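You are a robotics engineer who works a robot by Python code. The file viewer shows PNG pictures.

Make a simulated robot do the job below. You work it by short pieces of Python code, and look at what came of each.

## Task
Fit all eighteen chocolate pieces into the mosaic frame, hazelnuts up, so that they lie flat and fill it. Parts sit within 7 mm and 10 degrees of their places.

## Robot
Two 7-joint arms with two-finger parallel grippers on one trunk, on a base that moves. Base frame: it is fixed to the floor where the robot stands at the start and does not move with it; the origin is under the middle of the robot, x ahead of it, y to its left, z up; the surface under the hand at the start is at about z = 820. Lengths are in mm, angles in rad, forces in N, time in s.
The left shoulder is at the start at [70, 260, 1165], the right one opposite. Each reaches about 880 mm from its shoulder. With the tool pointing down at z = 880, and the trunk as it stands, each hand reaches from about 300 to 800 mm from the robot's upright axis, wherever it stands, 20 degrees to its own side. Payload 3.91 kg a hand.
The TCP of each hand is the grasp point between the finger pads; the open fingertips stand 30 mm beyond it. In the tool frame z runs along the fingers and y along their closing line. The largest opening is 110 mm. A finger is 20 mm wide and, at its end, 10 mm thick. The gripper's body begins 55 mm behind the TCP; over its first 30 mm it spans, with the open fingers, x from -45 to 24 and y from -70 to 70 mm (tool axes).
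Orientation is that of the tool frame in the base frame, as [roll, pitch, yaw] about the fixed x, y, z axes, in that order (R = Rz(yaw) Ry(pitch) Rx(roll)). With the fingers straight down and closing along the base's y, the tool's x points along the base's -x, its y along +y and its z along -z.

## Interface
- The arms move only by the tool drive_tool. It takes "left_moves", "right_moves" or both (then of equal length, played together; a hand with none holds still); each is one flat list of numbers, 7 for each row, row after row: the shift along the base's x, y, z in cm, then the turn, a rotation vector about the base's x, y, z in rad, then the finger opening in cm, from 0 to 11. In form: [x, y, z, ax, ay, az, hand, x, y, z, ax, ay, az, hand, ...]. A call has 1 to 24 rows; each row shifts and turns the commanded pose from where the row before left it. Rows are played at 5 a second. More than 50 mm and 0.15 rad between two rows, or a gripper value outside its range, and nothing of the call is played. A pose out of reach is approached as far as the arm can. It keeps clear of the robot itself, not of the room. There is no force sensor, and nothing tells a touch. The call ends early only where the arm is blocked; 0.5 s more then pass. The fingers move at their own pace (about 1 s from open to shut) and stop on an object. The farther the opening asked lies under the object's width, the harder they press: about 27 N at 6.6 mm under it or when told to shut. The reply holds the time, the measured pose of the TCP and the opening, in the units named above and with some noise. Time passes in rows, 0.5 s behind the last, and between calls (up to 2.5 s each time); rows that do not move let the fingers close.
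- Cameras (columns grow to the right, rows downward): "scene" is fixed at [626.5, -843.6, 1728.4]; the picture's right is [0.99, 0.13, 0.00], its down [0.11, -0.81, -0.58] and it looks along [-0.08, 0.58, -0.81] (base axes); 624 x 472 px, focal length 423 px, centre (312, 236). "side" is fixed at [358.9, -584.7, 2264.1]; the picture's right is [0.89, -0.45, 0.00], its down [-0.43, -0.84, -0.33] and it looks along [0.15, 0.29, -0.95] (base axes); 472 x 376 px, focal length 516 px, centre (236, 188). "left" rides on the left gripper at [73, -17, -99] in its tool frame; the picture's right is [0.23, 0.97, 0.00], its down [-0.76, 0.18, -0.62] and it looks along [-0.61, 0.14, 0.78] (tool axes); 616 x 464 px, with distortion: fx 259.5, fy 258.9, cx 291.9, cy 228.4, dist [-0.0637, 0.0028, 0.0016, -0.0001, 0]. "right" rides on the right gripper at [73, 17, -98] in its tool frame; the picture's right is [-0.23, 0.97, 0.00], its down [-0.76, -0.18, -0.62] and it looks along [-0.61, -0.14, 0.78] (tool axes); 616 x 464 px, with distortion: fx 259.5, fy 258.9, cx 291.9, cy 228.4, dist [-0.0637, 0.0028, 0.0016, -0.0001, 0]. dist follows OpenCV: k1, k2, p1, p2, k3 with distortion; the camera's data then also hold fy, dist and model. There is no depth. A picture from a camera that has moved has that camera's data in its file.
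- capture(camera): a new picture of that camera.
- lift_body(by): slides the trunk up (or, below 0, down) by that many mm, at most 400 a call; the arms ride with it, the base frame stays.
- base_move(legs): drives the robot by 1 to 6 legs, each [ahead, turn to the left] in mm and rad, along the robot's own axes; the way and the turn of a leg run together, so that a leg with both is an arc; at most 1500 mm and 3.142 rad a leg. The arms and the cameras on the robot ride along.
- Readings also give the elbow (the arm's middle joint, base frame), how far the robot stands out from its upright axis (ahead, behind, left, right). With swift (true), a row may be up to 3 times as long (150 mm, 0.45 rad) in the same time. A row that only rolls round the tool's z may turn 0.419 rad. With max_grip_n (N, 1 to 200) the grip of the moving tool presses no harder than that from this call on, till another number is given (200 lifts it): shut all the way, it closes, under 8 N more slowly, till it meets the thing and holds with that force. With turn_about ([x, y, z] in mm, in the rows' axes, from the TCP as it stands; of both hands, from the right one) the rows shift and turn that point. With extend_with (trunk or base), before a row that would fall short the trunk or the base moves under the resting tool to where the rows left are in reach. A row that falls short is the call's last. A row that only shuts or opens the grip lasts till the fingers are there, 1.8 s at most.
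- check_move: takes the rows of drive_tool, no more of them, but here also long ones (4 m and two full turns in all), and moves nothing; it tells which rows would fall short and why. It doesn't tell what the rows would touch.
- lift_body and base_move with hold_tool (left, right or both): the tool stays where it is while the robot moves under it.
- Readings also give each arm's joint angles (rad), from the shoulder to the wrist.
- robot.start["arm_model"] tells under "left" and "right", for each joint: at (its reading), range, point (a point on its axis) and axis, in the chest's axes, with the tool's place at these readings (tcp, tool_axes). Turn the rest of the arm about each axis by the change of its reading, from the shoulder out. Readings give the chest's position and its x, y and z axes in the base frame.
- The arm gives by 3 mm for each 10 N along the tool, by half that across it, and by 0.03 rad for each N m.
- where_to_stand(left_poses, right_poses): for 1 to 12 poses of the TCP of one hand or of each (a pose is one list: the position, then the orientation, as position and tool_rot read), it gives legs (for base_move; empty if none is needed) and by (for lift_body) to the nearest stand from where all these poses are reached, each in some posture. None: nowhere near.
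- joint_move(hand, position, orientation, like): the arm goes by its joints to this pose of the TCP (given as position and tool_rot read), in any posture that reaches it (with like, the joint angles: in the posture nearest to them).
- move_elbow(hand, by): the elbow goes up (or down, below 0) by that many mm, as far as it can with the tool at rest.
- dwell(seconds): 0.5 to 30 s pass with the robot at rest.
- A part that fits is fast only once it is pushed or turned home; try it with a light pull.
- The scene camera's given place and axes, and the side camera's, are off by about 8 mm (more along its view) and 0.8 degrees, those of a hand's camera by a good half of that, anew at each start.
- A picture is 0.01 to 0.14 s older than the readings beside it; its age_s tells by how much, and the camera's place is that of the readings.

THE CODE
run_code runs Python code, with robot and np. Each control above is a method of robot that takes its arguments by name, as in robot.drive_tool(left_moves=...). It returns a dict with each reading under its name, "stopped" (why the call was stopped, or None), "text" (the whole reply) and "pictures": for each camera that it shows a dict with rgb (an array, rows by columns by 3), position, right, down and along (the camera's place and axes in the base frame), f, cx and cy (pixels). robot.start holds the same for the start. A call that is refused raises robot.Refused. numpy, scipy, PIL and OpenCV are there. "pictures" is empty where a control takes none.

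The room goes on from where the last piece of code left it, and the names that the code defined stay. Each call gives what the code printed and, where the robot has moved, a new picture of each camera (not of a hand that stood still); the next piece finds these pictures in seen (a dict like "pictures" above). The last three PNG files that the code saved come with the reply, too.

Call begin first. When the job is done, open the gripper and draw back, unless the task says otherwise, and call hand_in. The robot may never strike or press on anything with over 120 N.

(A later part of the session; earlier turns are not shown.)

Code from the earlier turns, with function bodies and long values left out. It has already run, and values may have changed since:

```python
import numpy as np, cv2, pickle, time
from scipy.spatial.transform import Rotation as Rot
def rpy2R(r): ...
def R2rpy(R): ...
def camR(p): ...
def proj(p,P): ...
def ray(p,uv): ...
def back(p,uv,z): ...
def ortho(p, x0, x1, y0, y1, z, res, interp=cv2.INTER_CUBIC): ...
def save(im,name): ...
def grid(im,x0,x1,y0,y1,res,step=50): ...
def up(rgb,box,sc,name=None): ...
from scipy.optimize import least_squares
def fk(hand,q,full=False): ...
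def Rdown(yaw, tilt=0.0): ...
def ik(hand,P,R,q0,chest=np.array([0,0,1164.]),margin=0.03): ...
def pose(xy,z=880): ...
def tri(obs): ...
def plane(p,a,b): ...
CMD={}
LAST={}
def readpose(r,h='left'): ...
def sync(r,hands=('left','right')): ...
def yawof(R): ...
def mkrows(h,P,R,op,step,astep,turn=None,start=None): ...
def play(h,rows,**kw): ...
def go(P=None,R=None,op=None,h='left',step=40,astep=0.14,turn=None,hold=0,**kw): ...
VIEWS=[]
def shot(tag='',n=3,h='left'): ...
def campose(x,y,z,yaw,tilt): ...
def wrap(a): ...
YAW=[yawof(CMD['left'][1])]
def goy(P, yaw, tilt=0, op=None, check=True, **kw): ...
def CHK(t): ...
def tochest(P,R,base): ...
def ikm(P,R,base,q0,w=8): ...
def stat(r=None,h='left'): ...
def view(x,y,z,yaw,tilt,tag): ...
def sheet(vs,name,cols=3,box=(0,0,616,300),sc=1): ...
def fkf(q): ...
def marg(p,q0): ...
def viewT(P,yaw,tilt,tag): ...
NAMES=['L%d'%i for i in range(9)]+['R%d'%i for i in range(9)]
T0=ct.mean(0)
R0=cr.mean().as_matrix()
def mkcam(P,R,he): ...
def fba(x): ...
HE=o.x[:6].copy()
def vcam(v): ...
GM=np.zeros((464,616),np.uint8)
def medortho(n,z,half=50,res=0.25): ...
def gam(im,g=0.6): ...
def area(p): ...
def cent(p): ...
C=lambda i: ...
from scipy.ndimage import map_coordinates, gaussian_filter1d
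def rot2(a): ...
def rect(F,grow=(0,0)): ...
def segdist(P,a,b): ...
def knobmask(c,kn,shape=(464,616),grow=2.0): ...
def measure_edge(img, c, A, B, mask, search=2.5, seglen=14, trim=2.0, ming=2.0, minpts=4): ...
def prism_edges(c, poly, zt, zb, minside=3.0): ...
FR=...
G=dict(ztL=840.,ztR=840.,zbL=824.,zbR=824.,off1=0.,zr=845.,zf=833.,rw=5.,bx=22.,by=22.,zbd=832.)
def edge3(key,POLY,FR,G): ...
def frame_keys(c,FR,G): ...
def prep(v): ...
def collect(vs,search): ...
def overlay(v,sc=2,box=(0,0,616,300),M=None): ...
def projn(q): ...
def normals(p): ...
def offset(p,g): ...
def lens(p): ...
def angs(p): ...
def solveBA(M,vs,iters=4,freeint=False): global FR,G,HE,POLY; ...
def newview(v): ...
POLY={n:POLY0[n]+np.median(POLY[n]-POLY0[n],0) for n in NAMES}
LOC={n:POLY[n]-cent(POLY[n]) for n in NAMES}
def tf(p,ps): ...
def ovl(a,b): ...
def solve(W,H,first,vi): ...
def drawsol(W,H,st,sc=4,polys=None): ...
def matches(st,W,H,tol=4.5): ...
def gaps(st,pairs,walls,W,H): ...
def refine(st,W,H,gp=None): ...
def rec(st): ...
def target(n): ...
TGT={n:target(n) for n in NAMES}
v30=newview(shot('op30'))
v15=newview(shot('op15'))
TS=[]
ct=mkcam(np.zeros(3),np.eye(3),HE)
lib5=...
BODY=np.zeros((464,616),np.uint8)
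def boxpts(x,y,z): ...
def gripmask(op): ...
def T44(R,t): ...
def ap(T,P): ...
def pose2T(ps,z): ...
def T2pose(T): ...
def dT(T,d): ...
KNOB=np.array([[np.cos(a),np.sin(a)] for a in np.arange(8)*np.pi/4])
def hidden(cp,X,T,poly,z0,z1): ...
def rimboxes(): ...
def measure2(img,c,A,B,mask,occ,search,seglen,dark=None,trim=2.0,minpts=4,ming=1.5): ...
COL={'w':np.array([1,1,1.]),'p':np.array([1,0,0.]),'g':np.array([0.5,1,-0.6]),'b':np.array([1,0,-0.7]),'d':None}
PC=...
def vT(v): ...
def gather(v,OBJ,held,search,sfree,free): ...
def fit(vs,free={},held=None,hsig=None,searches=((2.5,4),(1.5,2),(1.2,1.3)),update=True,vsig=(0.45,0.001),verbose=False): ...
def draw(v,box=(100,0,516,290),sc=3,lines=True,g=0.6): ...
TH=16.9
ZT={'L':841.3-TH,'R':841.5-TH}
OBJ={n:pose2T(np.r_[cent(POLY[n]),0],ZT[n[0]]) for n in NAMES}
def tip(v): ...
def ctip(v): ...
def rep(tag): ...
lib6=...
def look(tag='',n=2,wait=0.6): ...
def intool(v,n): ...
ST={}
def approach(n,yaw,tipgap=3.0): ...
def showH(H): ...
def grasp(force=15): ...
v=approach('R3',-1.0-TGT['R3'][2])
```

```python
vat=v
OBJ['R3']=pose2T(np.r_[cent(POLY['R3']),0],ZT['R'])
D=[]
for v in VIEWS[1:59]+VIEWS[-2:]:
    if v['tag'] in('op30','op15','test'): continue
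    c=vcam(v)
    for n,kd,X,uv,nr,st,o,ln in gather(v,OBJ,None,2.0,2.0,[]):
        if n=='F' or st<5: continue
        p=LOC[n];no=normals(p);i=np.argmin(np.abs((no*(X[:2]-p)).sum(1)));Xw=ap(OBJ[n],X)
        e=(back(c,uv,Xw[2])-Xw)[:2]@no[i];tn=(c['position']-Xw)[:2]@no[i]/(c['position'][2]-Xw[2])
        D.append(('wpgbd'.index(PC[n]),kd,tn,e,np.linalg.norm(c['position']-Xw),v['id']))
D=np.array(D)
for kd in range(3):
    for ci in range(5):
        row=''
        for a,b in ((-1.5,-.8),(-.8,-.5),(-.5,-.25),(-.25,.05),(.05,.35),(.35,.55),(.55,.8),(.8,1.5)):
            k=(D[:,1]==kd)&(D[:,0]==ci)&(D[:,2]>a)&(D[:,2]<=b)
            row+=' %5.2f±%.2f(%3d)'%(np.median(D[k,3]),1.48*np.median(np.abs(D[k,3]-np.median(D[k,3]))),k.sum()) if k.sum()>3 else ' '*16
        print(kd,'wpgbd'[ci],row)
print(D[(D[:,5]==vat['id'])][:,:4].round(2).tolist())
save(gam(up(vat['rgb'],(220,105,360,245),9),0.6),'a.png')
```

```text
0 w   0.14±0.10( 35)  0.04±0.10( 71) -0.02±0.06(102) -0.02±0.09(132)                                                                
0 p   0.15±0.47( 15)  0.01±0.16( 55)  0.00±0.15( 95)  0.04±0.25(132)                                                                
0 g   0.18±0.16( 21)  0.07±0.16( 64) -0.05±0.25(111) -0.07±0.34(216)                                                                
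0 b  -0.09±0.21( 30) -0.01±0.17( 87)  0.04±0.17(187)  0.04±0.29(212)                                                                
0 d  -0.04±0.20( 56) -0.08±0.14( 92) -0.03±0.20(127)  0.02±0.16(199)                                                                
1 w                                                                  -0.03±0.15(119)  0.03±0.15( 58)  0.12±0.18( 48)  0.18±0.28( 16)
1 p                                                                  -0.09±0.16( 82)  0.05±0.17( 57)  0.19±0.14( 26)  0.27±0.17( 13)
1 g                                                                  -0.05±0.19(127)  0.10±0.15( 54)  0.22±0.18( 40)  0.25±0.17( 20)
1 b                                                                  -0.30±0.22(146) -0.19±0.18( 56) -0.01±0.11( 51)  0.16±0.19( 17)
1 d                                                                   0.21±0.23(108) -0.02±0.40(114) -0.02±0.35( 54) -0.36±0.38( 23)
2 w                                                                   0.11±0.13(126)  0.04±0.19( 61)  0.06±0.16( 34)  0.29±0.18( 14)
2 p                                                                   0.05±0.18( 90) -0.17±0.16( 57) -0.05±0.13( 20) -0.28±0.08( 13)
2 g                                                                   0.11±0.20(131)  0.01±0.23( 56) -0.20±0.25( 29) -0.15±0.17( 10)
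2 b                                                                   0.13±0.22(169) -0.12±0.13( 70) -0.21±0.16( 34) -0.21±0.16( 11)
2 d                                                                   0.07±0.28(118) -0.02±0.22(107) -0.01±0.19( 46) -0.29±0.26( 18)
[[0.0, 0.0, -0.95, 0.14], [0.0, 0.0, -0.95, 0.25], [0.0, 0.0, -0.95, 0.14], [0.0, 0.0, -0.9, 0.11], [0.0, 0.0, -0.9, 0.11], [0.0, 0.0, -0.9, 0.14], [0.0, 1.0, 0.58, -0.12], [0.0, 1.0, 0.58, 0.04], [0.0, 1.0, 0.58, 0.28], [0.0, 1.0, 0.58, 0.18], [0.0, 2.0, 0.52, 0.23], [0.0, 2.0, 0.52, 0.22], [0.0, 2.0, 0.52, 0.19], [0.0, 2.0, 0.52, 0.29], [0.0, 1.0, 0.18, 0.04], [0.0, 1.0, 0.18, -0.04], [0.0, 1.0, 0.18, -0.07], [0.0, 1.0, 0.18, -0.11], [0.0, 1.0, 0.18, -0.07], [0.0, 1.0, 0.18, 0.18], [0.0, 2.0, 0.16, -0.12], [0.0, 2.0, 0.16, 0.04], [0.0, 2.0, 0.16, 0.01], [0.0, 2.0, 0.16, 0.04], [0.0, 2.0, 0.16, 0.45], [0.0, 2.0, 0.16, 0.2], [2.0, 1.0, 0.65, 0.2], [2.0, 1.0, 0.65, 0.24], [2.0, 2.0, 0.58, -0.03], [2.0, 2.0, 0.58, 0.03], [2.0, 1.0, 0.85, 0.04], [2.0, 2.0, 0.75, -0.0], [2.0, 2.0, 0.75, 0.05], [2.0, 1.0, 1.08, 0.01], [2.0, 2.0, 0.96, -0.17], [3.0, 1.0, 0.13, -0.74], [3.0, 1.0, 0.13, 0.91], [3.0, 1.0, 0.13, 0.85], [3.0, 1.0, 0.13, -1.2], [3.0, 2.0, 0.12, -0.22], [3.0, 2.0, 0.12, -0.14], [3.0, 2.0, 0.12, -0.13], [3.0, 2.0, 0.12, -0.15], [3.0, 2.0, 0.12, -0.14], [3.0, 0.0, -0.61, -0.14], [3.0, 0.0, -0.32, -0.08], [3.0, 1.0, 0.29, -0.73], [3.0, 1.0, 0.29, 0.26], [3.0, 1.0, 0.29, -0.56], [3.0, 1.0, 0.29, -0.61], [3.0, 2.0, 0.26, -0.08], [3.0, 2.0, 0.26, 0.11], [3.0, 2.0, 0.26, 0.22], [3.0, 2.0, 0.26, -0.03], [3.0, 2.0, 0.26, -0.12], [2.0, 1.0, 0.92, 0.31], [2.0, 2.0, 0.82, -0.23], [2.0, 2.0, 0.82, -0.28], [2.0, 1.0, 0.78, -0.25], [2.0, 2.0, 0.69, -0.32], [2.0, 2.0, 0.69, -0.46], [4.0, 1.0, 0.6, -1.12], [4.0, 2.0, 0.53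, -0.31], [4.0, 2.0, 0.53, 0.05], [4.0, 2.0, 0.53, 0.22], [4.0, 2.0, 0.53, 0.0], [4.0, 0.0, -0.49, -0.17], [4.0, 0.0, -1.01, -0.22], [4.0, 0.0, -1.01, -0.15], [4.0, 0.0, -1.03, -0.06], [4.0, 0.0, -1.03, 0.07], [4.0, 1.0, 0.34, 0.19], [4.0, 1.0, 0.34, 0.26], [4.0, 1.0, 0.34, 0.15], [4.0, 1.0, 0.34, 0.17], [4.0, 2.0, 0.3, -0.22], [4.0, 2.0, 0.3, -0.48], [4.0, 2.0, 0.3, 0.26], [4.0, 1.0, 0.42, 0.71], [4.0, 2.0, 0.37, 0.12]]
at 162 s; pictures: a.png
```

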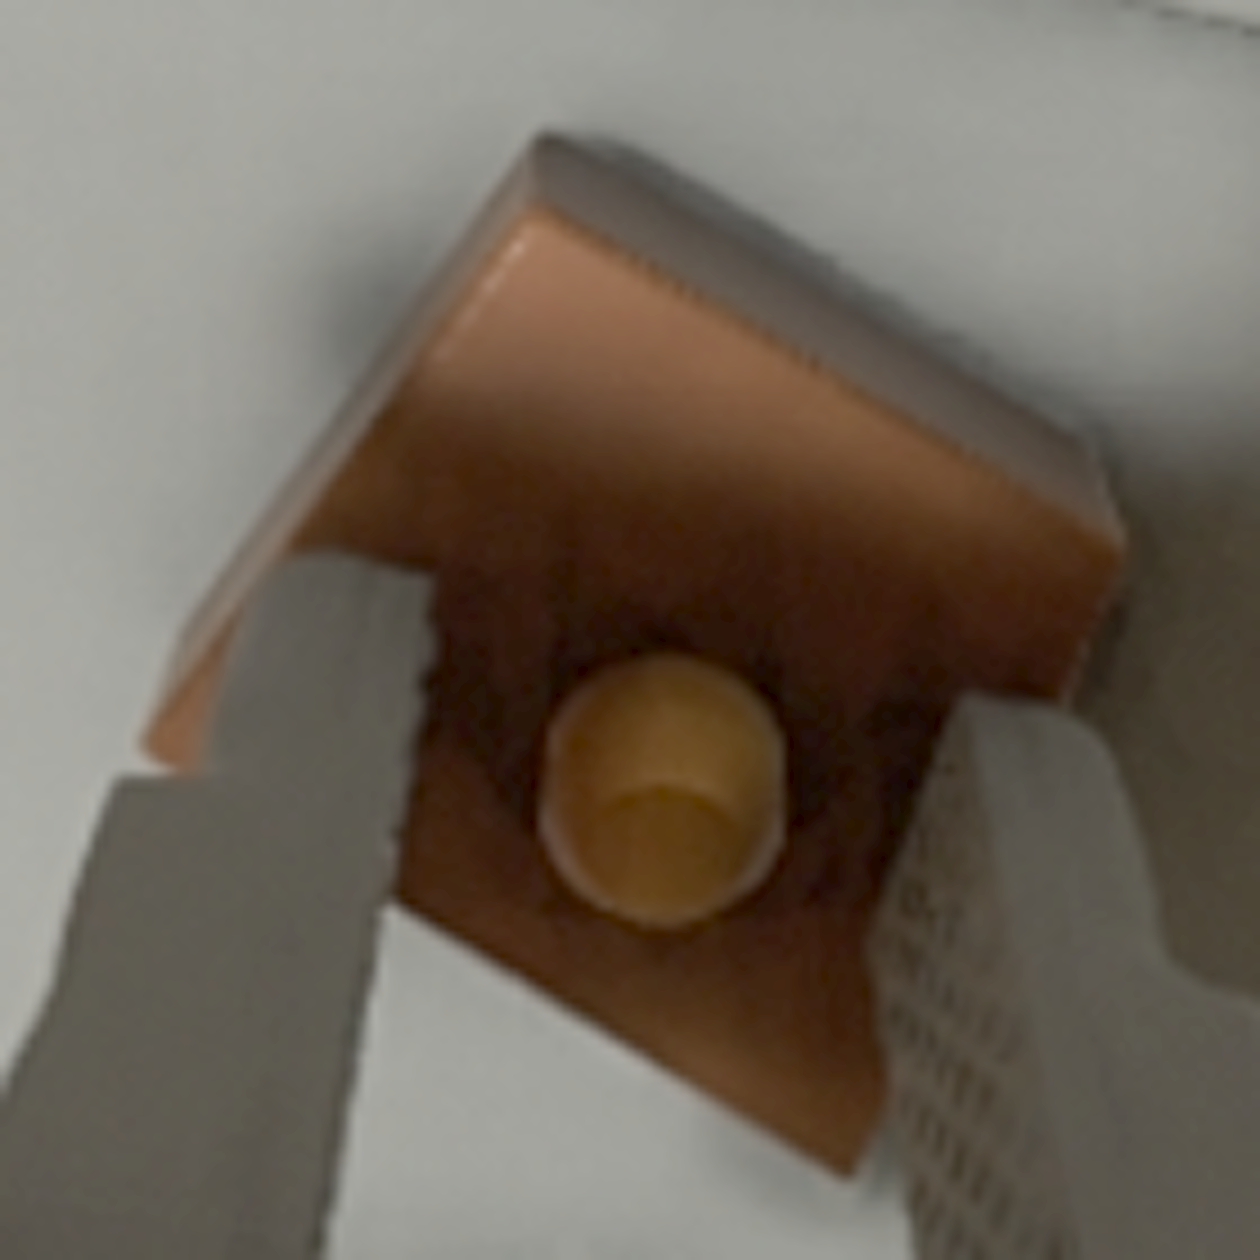

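```python
c=vcam(vat)
for z in (853,855,857,859): print(z,back(c,np.array([219.5+662/9,104.5+850/9]),z)[:2]-OBJ['R3'][:2,3])
print('nut width',np.linalg.norm(back(c,np.array([219.5+540/9,104.5+790/9]),849)-back(c,np.array([219.5+786/9,104.5+795/9]),849)))
lib5=lib5.replace("KNOB*10,TH,TH+21","KNOB*8.5,TH,TH+16.5")
lib5=lib5.replace("w=w&((g@dark[1])*sgn<0)","m=-(g@dark[1])*sgn/np.linalg.norm(dark[1])*(1 if dark[1].min()>=0 else 1.5)")
lib5=lib5.replace("col if kd==0 else np.array([1,0.5,0.]))","col)")
lib5=lib5.replace("out.append((n,kd,ap(Ti,X),uv,nr,st,o,ln))","out.append((n,kd,ap(Ti,X),uv,nr,st,o,ln,2.0 if (kd==1 and PC[n]=='d') else 1.4 if (kd==1 and PC[n]=='b') else 1.0))")
lib5=lib5.replace("out.append(('F',key[2],X,uv,nr,st,o,ln))","out.append(('F',key[2],X,uv,nr,st,o,ln,1.3 if key[2]==2 else 1.0))")
lib5=lib5.replace("(0.3,0.4,0.55)[m[1]]*","(0.3,0.4,0.45)[m[1]]*m[8]*")
open('lib5.py','w').write(lib5); exec(lib5)
for v in VIEWS[-2:]:
    o=fit([v],{'R3':[.5,.5,.01,1e-4,1e-4,.02]},update=False);print(o['x'].round(3),o['q'])
o=fit([vat],{'R3':[.2,.2,.01,1e-4,1e-4,.01]});ST['H']=intool(vat,'R3');print(showH(ST['H']))
v=grasp(15)
save(np.hstack([draw(ST['vshut'],(200,80,400,270),4),draw(v,(200,80,400,270),4)]),'a.png')
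```

```text
853 [ 0.45810162 -2.19226288]
855 [ 0.29902928 -0.95694794]
857 [0.13995694 0.278367  ]
859 [-0.01911539  1.51368194]
nut width 15.576791489101707
[[ 0.304 -0.126  0.03  -0.    -0.001 -0.   ]
 [ 0.714 -0.067 -0.     0.     0.     0.013]] {'R0': (26, 0.25), 'R1': (12, 0.27), 'R3': (14, 0.27), 'R4': (9, 0.3), 'R6': (21, 0.4), 'R7': (6, 0.48)}
[[ 0.209 -0.45  -0.658 -0.    -0.001 -0.   ]
 [ 0.289 -0.02  -0.     0.     0.     0.006]] {'R0': (28, 0.32), 'R1': (9, 0.12), 'R3': (21, 0.37), 'R4': (6, 0.39), 'R6': (21, 0.49), 'R7': (2, 0.78)}
foot [ 0.59  0.1  33.72] tilt [ 0.002 -0.002]
shut: op 14.1 foot [ 0.52  0.49 33.7 ] tilt [-0.004  0.002] (21, 0.31)
lifted: op 14.1 foot [ 0.45  0.57 33.75] tilt [-0.012  0.007] (24, 0.33) sd [0.2   0.148 0.485 0.011 0.009 0.006] bottom z 836.1
at 166 s; pictures: scene, left, side, a.png
```

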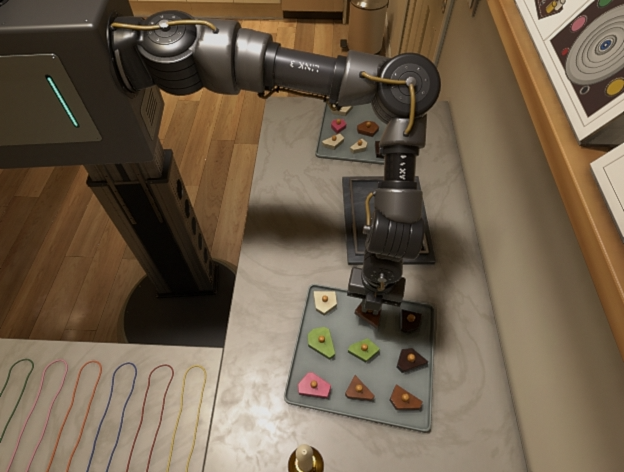

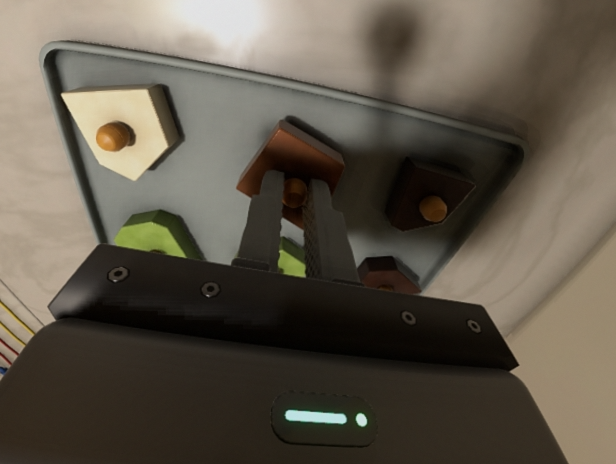

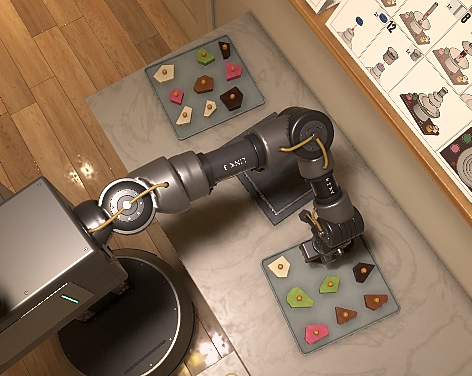

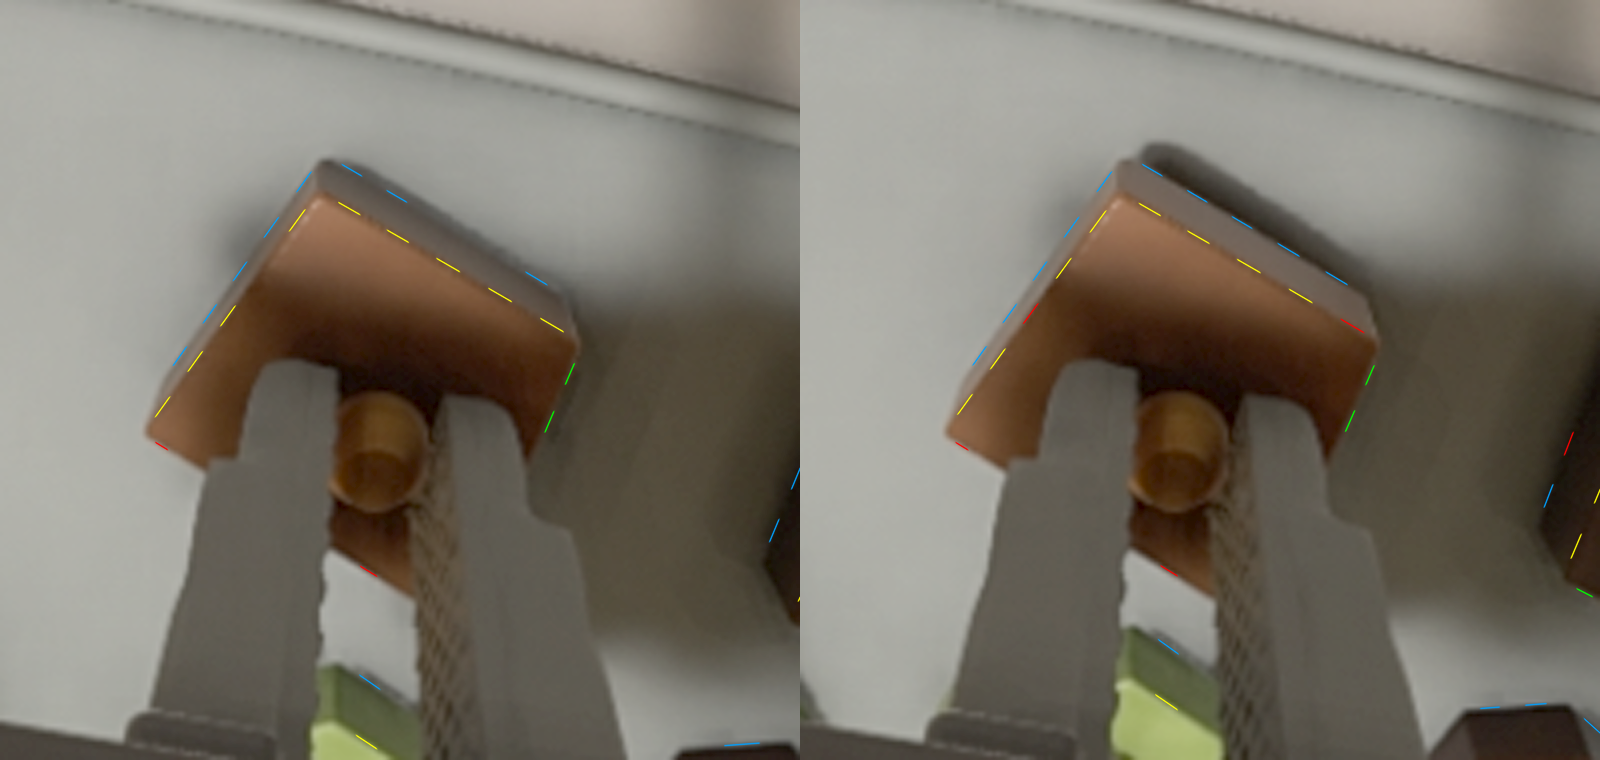

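```python
D=[];O_=dict(OBJ);O_['R3']=pose2T(np.r_[cent(POLY['R3']),0],ZT['R'])
for v in VIEWS[1:59]:
    c=vcam(v)
    for n,kd,X,uv,nr,st,o,ln,_ in gather(v,O_,None,2.0,2.0,[]):
        if n=='F' or st<4: continue
        p=LOC[n];no=normals(p);i=np.argmin(np.abs((no*(X[:2]-p)).sum(1)));Xw=ap(O_[n],X)
        e=(back(c,uv,Xw[2])-Xw)[:2]@no[i];tn=(c['position']-Xw)[:2]@no[i]/(c['position'][2]-Xw[2])
        D.append(('wpgbd'.index(PC[n]),kd,tn,e))
D=np.array(D);BIAS={}
for kd in range(3):
    for ci in range(5):
        k=(D[:,1]==kd)&(D[:,0]==ci)&(np.abs(D[:,2])<1.0);o=least_squares(lambda x:x[0]+x[1]*D[k,2]-D[k,3],[0,0],loss='cauchy',f_scale=0.2)
        BIAS['wpgbd'[ci],kd]=o.x;print(kd,'wpgbd'[ci],o.x.round(2),round(1.48*np.median(np.abs(o.fun)),2))
lib5=lib5.replace("z=0 if kd==2 else TH;A,B=ap(T,np.array([[*p[i],z],[*p[(i+1)%len(p)],z]]))",
"z=0 if kd==2 else TH;tn=np.clip((cl['position'][:2]-p[i])@no[i]/(cl['position'][2]-z),-1,1);bb=no[i]*(BIAS[PC[n],kd]@[1,tn]);A,B=ap(T,np.array([[*(p[i]+bb),z],[*(p[(i+1)%len(p)]+bb),z]]))")
open('lib5.py','w').write(lib5); exec(lib5)
H=intool(vat,'R3')
o=fit([ST['vshut'],ST['vlift']],held=('R3',H),hsig=[.7,.7,.4,.006,.006,.04]);ST['H']=o['held'][1];print(showH(ST['H']),o['q'],o['x'][-1].round(3),o['sd'][-1].round(3))
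lib7=r'''
PLACED=[]
ZF=836.1
def sep(a,b):
    # signed distance of two convex polygons (separating axis)
    return max(max((b@n).min()-p@n for n,p in zip(normals(a),a)),max((a@n).min()-p@n for n,p in zip(normals(b),b)))
def clear(n,ps,others=None):
    q=tf(LOC[n],ps);out={}
    l=(q-FR[:2])@rot2(FR[2])
    for nm,d in (('x-',l[:,0].min()+FR[3]/2),('x+',FR[3]/2-l[:,0].max()),('y-',l[:,1].min()+FR[4]/2),('y+',FR[4]/2-l[:,1].max())):
        if d<12: out[nm]=d
    for m in (PLACED if others is None else others):
        if m==n or np.linalg.norm(OBJ[m][:2,3]-ps[:2])>110: continue
        d=sep(q,tf(LOC[m],T2pose(OBJ[m])))
        if d<12: out[m]=d
    return out
def fmt(d): return ' '.join('%s:%.1f'%kv for kv in d.items() if kv[1]<6)
def entry(n,cap=4.0):
    from scipy.optimize import minimize
    def f(x):
        c=np.array(list(clear(n,TGT[n]+x*[1,1,1/30.]).values())+[cap]);return np.log(np.exp(-c*4).sum())/4+0.012*x[:2]@x[:2]+0.15*x[2]**2
    o=minimize(f,np.zeros(3),method='Nelder-Mead',options=dict(initial_simplex=np.r_[np.zeros((1,3)),np.eye(3)*.7],xatol=.02,fatol=.002))
    return TGT[n]+o.x*[1,1,1/30.]
def heldnow(tag,refit=True):
    n=ST['n'];v=look(tag+' '+n)
    o=fit([v],held=(n,ST['H']),hsig=[.5,.5,.3,.006,.006,.015],searches=((2.5,2),(1.5,1.5),(1.2,1.3)))
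    ST['dH']=o['x'][-1];ST['Hnow']=o['held'][1];ST['v']=v;ST['o']=o
    T=vT(v)@ST['H'];ST['T']=T;return v,T
def report(tag,goal):
    T=ST['T'];ps=T2pose(T);e=ps-goal;e[2]=wrap(e[2]);d=ST['dH']
    print('%-6s err %5.2f %5.2f %5.2fdeg z %.1f tilt %s | dH %s %s | sd %s q %s| %s'%(tag,e[0],e[1],np.degrees(e[2]),T[2,3],T[:2,2].round(3),d[:3].round(2),d[3:].round(3),ST['o']['sd'][0][:2].round(2),ST['o']['q'].get(ST['n']),fmt(clear(ST['n'],ps))))
    return e
def shift(goal,z,step=8,gain=1.0,rot=True):
    T=ST['T'];ps=T2pose(T);da=wrap(goal[2]-ps[2]) if rot else 0
    if abs(da)<0.003: da=0
    d=np.r_[(goal[:2]-ps[:2])*gain,0 if z is None else z-T[2,3]]
    go(CMD['left'][0]+d,Rot.from_euler('z',da).as_matrix()@CMD['left'][1],step=step,astep=0.05)
def servo(goal,z,tag,tol=0.35,atol=0.007,tries=4,ztol=0.8):
    for k in range(tries+1):
        v,T=heldnow(tag);e=report(tag,goal)
        if np.abs(ST['dH'][:3]).max()>1.0 or np.abs(ST['dH'][3:]).max()>0.03: raise RuntimeError('the piece moved in the hand')
        if np.linalg.norm(e[:2])<tol and abs(e[2])<atol and abs(T[2,3]-z)<ztol: return True
        if k<tries: shift(goal,z if abs(T[2,3]-z)>ztol*0.6 else None,gain=1.0 if np.linalg.norm(e[:2])>1 else 0.8)
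    return False
def carry():
    n=ST['n'];goal=entry(n);ST['goal']=goal;print('entry offset',(goal-TGT[n]).round(3),fmt(clear(n,goal)))
    go(np.r_[CMD['left'][0][:2],942],step=15)
    cur=T2pose(T44(CMD['left'][1],CMD['left'][0])@ST['H']);turn=ST.get('turn',TGT[n][2]);turn=turn+wrap(goal[2]-cur[2]-turn)
    yaw=YAW[0]+wrap(yawof(CMD['left'][1])-YAW[0])+turn;R=Rdown(yaw);P=np.r_[goal[:2],0]-R@ST['H'][:3,3];P[2]=942
    goy(P,yaw,step=30,astep=0.12)
    go(np.r_[P[:2],880+ST['H'][2,3]],step=10)
    v,T=heldnow('high');report('high',goal)
    vs=[ST['vlift'],v]
    o=fit(vs,held=(n,ST['H']),hsig=[.5,.5,.3,.005,.005,.015]);print('in hand',o['x'][-1].round(3),o['q'].get(n));ST['H']=o['held'][1];ST['T']=vT(v)@ST['H']
    shift(goal,None);ST['T']=dT(ST['T'],np.r_[goal[:2]-ST['T'][:2,3],0,0,0,wrap(goal[2]-T2pose(ST['T'])[2])])
    shift(goal,856.5,step=6)
    return servo(goal,856.5,'hover')
'''
open('lib7.py','w').write(lib7); exec(lib7)
print(carry())
save(draw(ST['v'],(100,0,500,290),4),'a.png')
```

```text
0 w [-0.04 -0.11] 0.09
0 p [-0.15 -0.35] 0.41
0 g [-0.09 -0.17] 0.28
0 b [-0.43  0.15] 0.33
0 d [0.04 0.16] 0.18
1 w [-0.1   0.33] 0.16
1 p [-0.21  0.64] 0.18
1 g [-0.05  0.38] 0.16
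1 b [-0.01  0.28] 0.17
1 d [ 0.39 -0.84] 0.34
2 w [ 0.11 -0.03] 0.16
2 p [ 0.16 -0.54] 0.17
2 g [ 0.25 -0.62] 0.2
2 b [ 0.25 -0.69] 0.19
2 d [ 0.08 -0.23] 0.25
foot [ 0.42  0.59 33.67] tilt [-0.004 -0.   ] {'R0': (57, 0.2), 'R1': (22, 0.28), 'R3': (45, 0.43), 'R4': (4, 0.44), 'R6': (40, 0.38), 'R7': (13, 0.44)} [-0.079  0.459 -0.051  0.002  0.005  0.001] [0.139 0.09  0.307 0.005 0.005 0.004]
entry offset [2.689 3.751 0.   ] x-:4.6 y-:4.6
high   err  0.20  0.11 -0.22deg z 878.9 tilt [ 0.002 -0.001] | dH [ 0.03 -0.08 -0.1 ] [-0.001 -0.001  0.002] | sd [0.1  0.19] q (21, 0.23)| x-:4.7 y-:4.5
in hand [ 0.035 -0.037 -0.102  0.     0.001  0.001] (45, 0.3)
hover  err -0.05 -0.42  0.16deg z 857.6 tilt [ 0.002 -0.002] | dH [ 0.09 -0.03 -0.14] [-0.    -0.     0.001] | sd [0.08 0.18] q (22, 0.23)| x-:4.4 y-:4.1
hover  err -0.59 -0.51  0.22deg z 856.0 tilt [ 0.002 -0.002] | dH [ 0.09 -0.05 -0.16] [ 0.    -0.001 -0.   ] | sd [0.08 0.18] q (22, 0.25)| x-:3.8 y-:4.1
hover  err  0.58 -0.49  0.22deg z 856.5 tilt [ 0.002 -0.002] | dH [ 0.09 -0.03 -0.11] [-0.001 -0.001  0.001] | sd [0.08 0.18] q (21, 0.21)| x-:5.0 y-:3.9
hover  err  0.00  0.12 -0.27deg z 856.4 tilt [ 0.003 -0.003] | dH [ 0.09 -0.04 -0.13] [-0. -0. -0.] | sd [0.08 0.18] q (22, 0.2)| x-:4.5 y-:4.5
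True
at 176 s; pictures: scene, left, side, a.png
```

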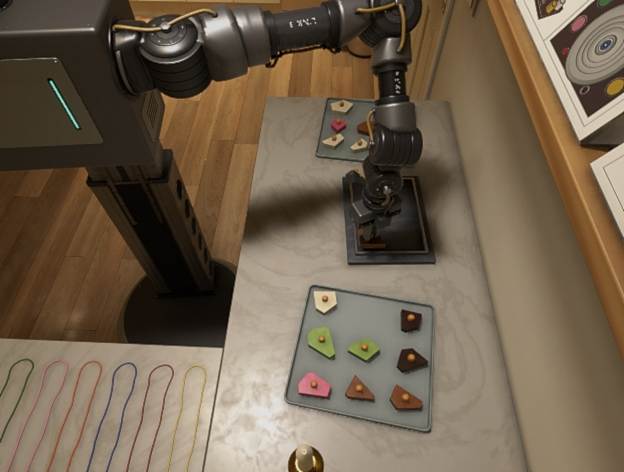

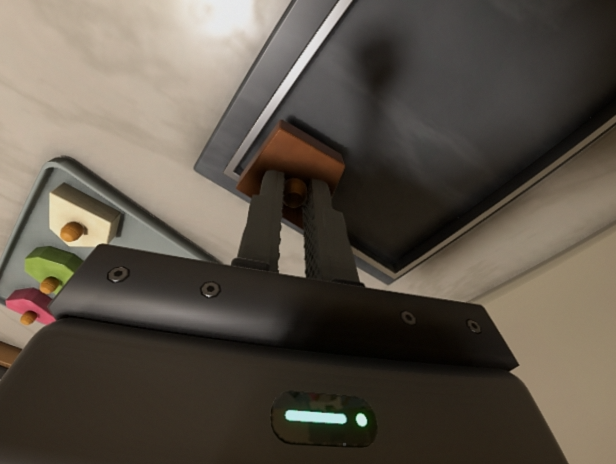

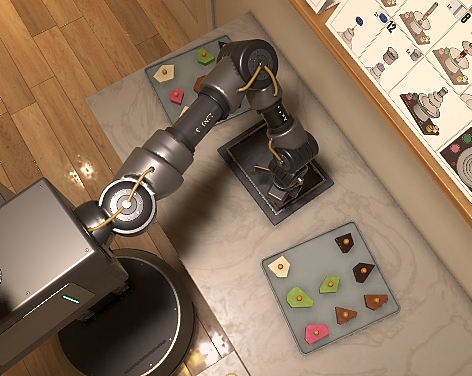

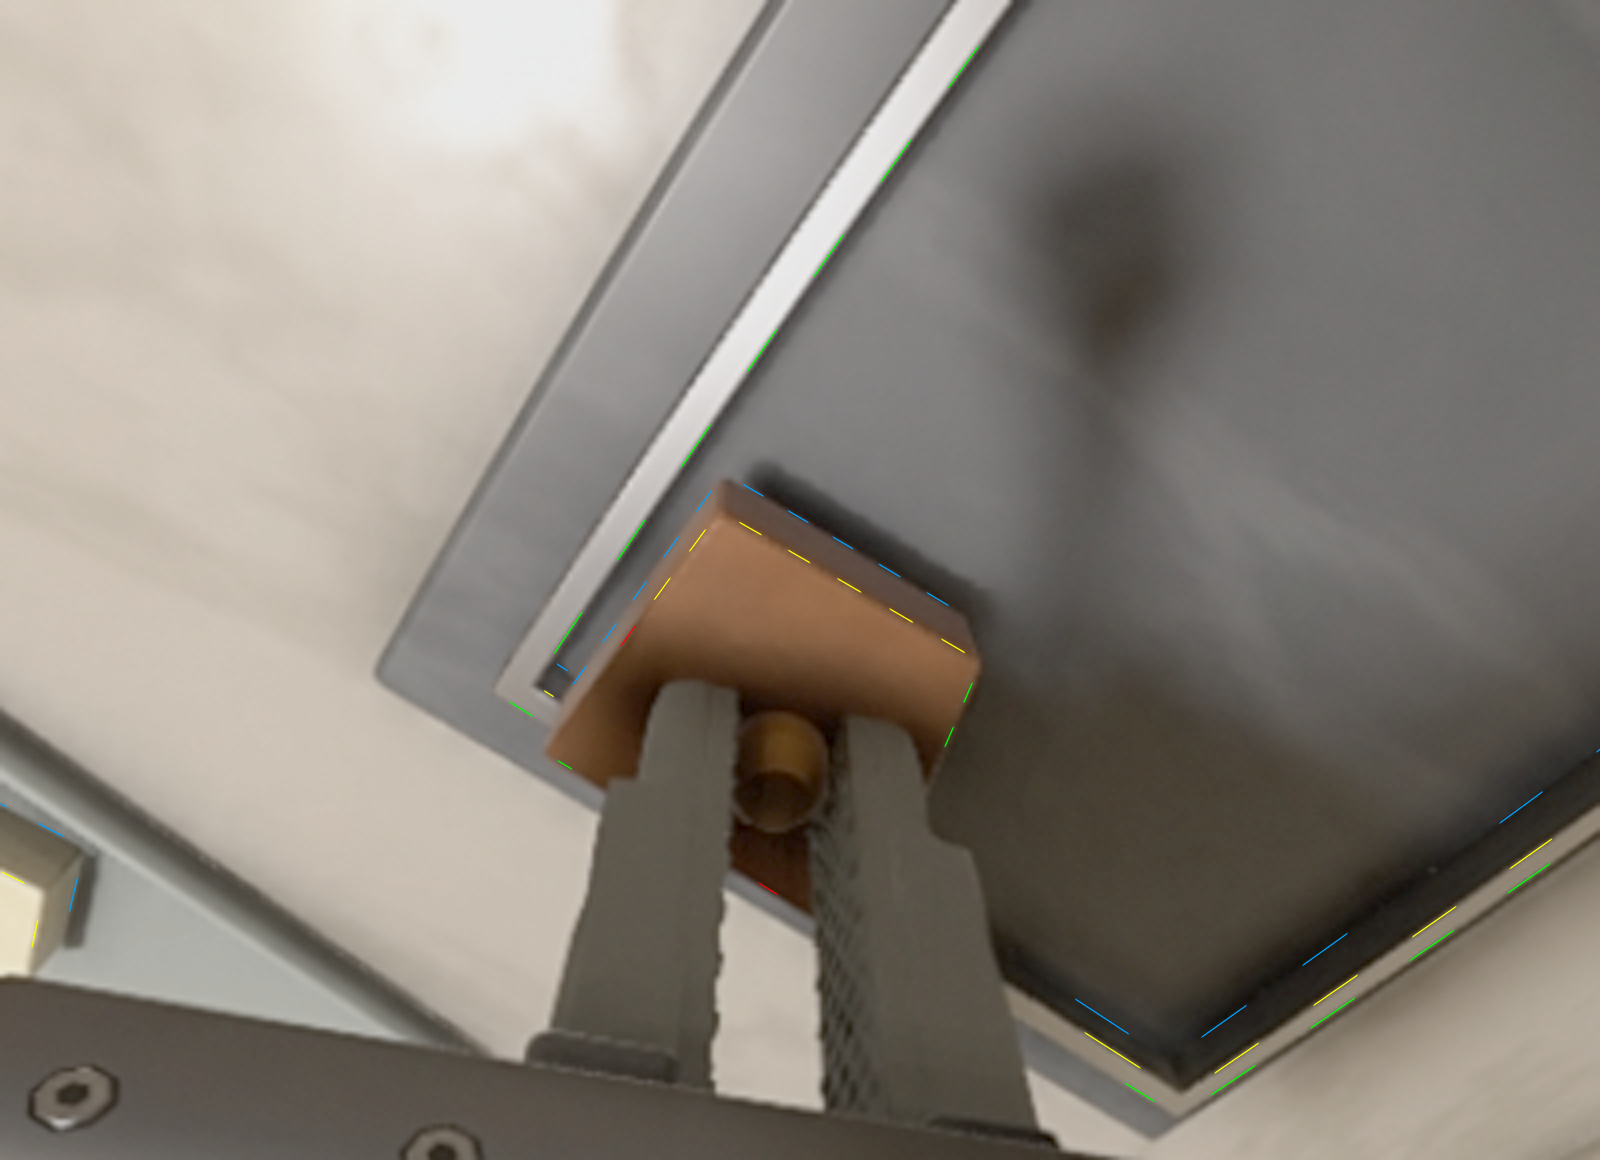

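```python
lib5=lib5.replace("m=-(g@dark[1])*sgn/np.linalg.norm(dark[1])*(1 if dark[1].min()>=0 else 1.5)",
"m2=-(g@dark[1])*sgn/np.linalg.norm(dark[1])*(1 if dark[1].min()>=0 else 1.5)\n                if len(dark)>2 and dark[2]==0: w=w&(m2>0)\n                else: m=m2")
lib5=lib5.replace("np.r_[no[i],0],col)","np.r_[no[i],0],col,kd)")
open('lib5.py','w').write(lib5); exec(lib5)
D=[]
for v in VIEWS[1:59]:
    c=vcam(v)
    for n,kd,X,uv,nr,st,o,ln,_ in gather(v,O_,None,2.0,2.0,[]):
        if n=='F' or st<4 or kd: continue
        p=LOC[n];no=normals(p);i=np.argmin(np.abs((no*(X[:2]-p)).sum(1)));Xw=ap(O_[n],X)
        e=(back(c,uv,Xw[2])-Xw)[:2]@no[i]+no[i]@(X[:2]-p[i]);tn=(c['position']-Xw)[:2]@no[i]/(c['position'][2]-Xw[2])
        D.append(('wpgbd'.index(PC[n]),kd,tn,e))
D=np.array(D)
for ci in range(5):
    k=(D[:,0]==ci)&(np.abs(D[:,2])<1.0);o=least_squares(lambda x:x[0]+x[1]*D[k,2]-D[k,3],[0,0],loss='cauchy',f_scale=0.2)
    BIAS['wpgbd'[ci],0]=o.x;print(0,'wpgbd'[ci],o.x.round(2),round(1.48*np.median(np.abs(o.fun)),2))
n='R3';goal=ST['goal']
o=fit([ST['vlift'],ST['v']],held=(n,ST['H']),hsig=[.5,.5,.3,.005,.005,.015]);print('in hand',o['x'][-1].round(3),o['q'].get(n));ST['H']=o['held'][1]
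heldnow('h');shift(goal,845,step=4);heldnow('in');report('in',goal)
shift(goal,839.5,step=4);heldnow('low');report('low',goal)
shift(TGT[n],838.5,step=2);print(servo(TGT[n],838.5,'slide'))
for k in range(4):
    go(CMD['left'][0]+[0,0,-1]);v,T=heldnow('down');report('down',TGT[n]);print('   cmd z',v['cP'][2].round(2),'vis z',v['eP'][2].round(2))
save(draw(ST['v'],(100,0,500,290),4),'a.png')
```

```text
0 w [-0.04 -0.11] 0.09
0 p [0.02 0.01] 0.2
0 g [-0.12 -0.3 ] 0.26
0 b [0.06 0.16] 0.23
0 d [0.04 0.16] 0.18
in hand [-0.029 -0.1    0.095 -0.001 -0.001 -0.002] (44, 0.24)
in     err -0.37  0.41 -0.16deg z 845.1 tilt [ 0.002 -0.002] | dH [-0.12  0.12  0.02] [-0.002 -0.004 -0.003] | sd [0.07 0.17] q (22, 0.28)| x-:4.2 y-:5.0
low    err -0.07 -0.61 -0.17deg z 839.8 tilt [ 0.001 -0.001] | dH [ 0.06 -0.09 -0.08] [-0.002 -0.001  0.002] | sd [0.07 0.18] q (19, 0.15)| x-:4.4 y-:3.9
slide  err  0.22  0.36 -0.14deg z 838.8 tilt [ 0.001 -0.002] | dH [ 0.26 -0.46 -0.08] [0.002 0.002 0.005] | sd [0.07 0.19] q (23, 0.41)| x-:1.6 y-:1.5
slide  err -0.19  0.25 -0.16deg z 838.6 tilt [ 0.001 -0.002] | dH [ 0.1  -0.07 -0.07] [-0.001 -0.    -0.   ] | sd [0.07 0.18] q (20, 0.23)| x-:1.2 y-:1.5
True
down   err -0.76  0.03 -0.17deg z 838.0 tilt [ 0.001 -0.002] | dH [ 0.12 -0.44 -0.12] [-0.003 -0.002  0.006] | sd [0.08 0.19] q (18, 0.33)| x-:0.6 y-:1.3
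   cmd z 888.23 vis z 888.52
down   err -0.57 -0.18 -0.19deg z 836.4 tilt [ 0.001 -0.002] | dH [ 0.01 -0.38 -0.14] [-0.003 -0.004  0.008] | sd [0.08 0.19] q (19, 0.43)| x-:0.7 y-:1.1
   cmd z 887.23 vis z 887.01
down   err -0.52  0.97 -0.15deg z 836.2 tilt [ 0.001 -0.002] | dH [-0.   -0.31 -0.12] [-0.002 -0.003  0.007] | sd [0.07 0.2 ] q (18, 0.38)| x-:0.9 y-:2.2
   cmd z 886.23 vis z 886.81
down   err -0.59  0.43 -0.15deg z 836.2 tilt [ 0.001 -0.002] | dH [ 0.01 -0.35 -0.11] [-0.002 -0.003  0.007] | sd [0.07 0.19] q (18, 0.35)| x-:0.8 y-:1.7
   cmd z 885.23 vis z 886.73
at 187 s; pictures: scene, left, side, a.png
```

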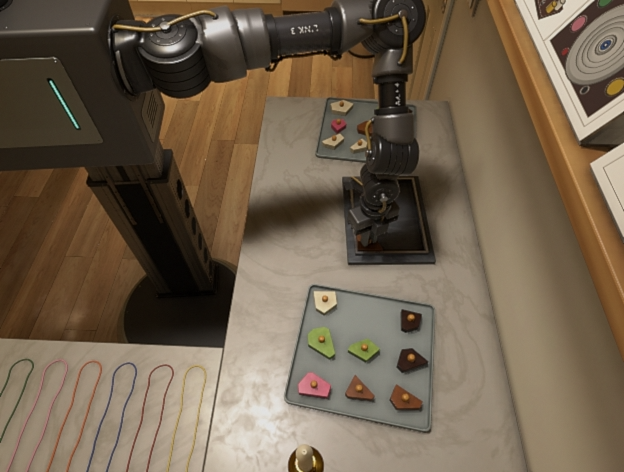

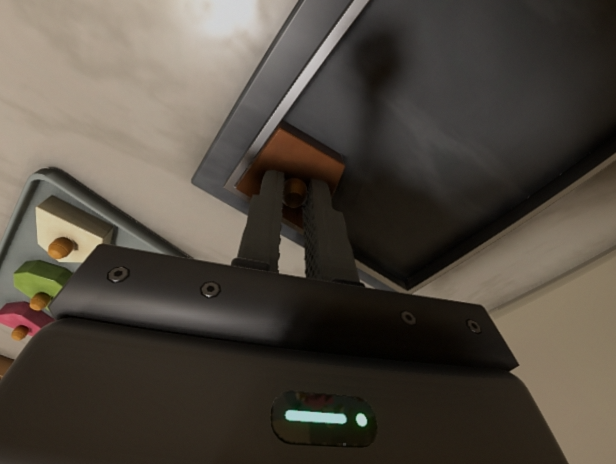

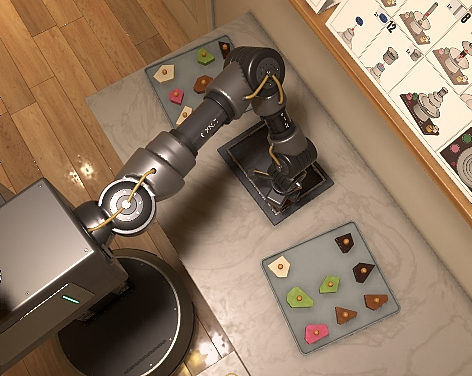

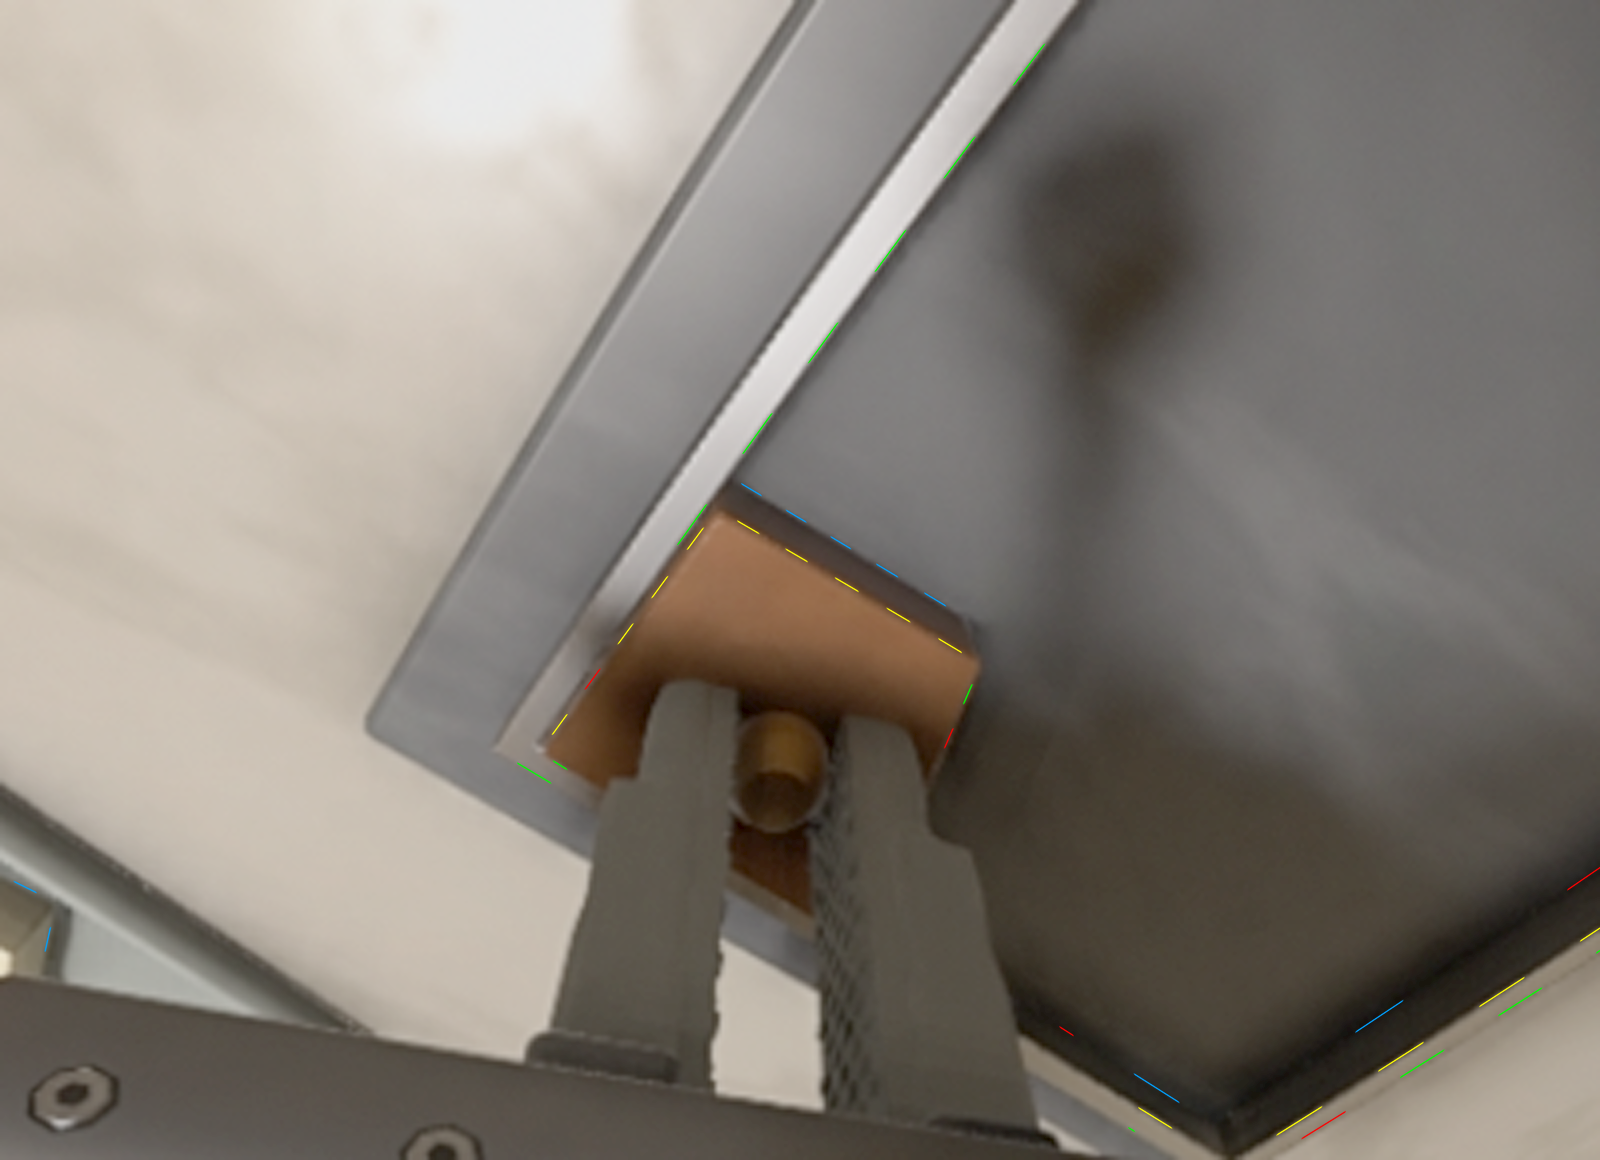

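```python
def release():
    n=ST['n'];T=ST['T']
    go(op=25,hold=4)
    OBJ[n]=pose2T(T2pose(T),ZF);PLACED.append(n)
    v=look('open '+n);ST['vopen']=v
    go(CMD['left'][0]+[0,0,22],step=6);v2=look('up '+n)
    go(np.r_[CMD['left'][0][:2],945],step=15);v3=look('up2 '+n);ST['vup']=[v,v2,v3]
    return [v,v2,v3]
ZF=836.2
go(CMD['left'][0]+[0,0,1.0])
vs=release()
goy([690,-255,935],-1.45,0.15,op=110,hold=3);vs.append(look('survey'))
goy([650,-225,935],-3.0,0.15,hold=3);vs.append(look('survey'))
for v in vs:
    o=fit([v],{'R3':[1,1,.01,1e-4,1e-4,.03]},update=False);print((T2pose(o['O']['R3'])-TGT['R3']).round(3),o['sd'][1].round(3),o['q'])
o=fit(vs,{'R3':[1,1,1,.02,.02,.03]},update=False);print(o['x'][-1].round(3),(T2pose(o['O']['R3'])-TGT['R3']).round(3))
save(np.vstack([draw(v,(100,0,500,290),3) for v in vs[-2:]]),'a.png')
```

```text
[-1.125 -0.039 -0.001] [0.162 0.234 0.01  0.    0.    0.007] {'F': (30, 0.33), 'R0': (15, 0.23), 'R3': (17, 0.37)}
[-0.707  0.231  0.009] [0.193 0.178 0.01  0.    0.    0.006] {'F': (36, 0.1), 'R0': (15, 0.31), 'R3': (14, 0.26)}
[-0.735  0.229  0.006] [0.194 0.187 0.01  0.    0.    0.006] {'F': (37, 0.29), 'R0': (15, 0.26), 'R3': (14, 0.26)}
[-1.345  0.59   0.012] [0.137 0.163 0.01  0.    0.    0.005] {'F': (37, 0.26), 'R0': (1, 0.62), 'R3': (13, 0.18)}
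[ 0.889  0.93  -0.015] [0.213 0.225 0.01  0.    0.    0.009] {'F': (46, 0.33), 'R3': (8, 0.47), 'R6': (19, 0.22)}
[-0.191 -0.29  -0.252 -0.    -0.013  0.013] [-0.778  0.144  0.01 ]
at 199 s; pictures: scene, left, side, a.png
```

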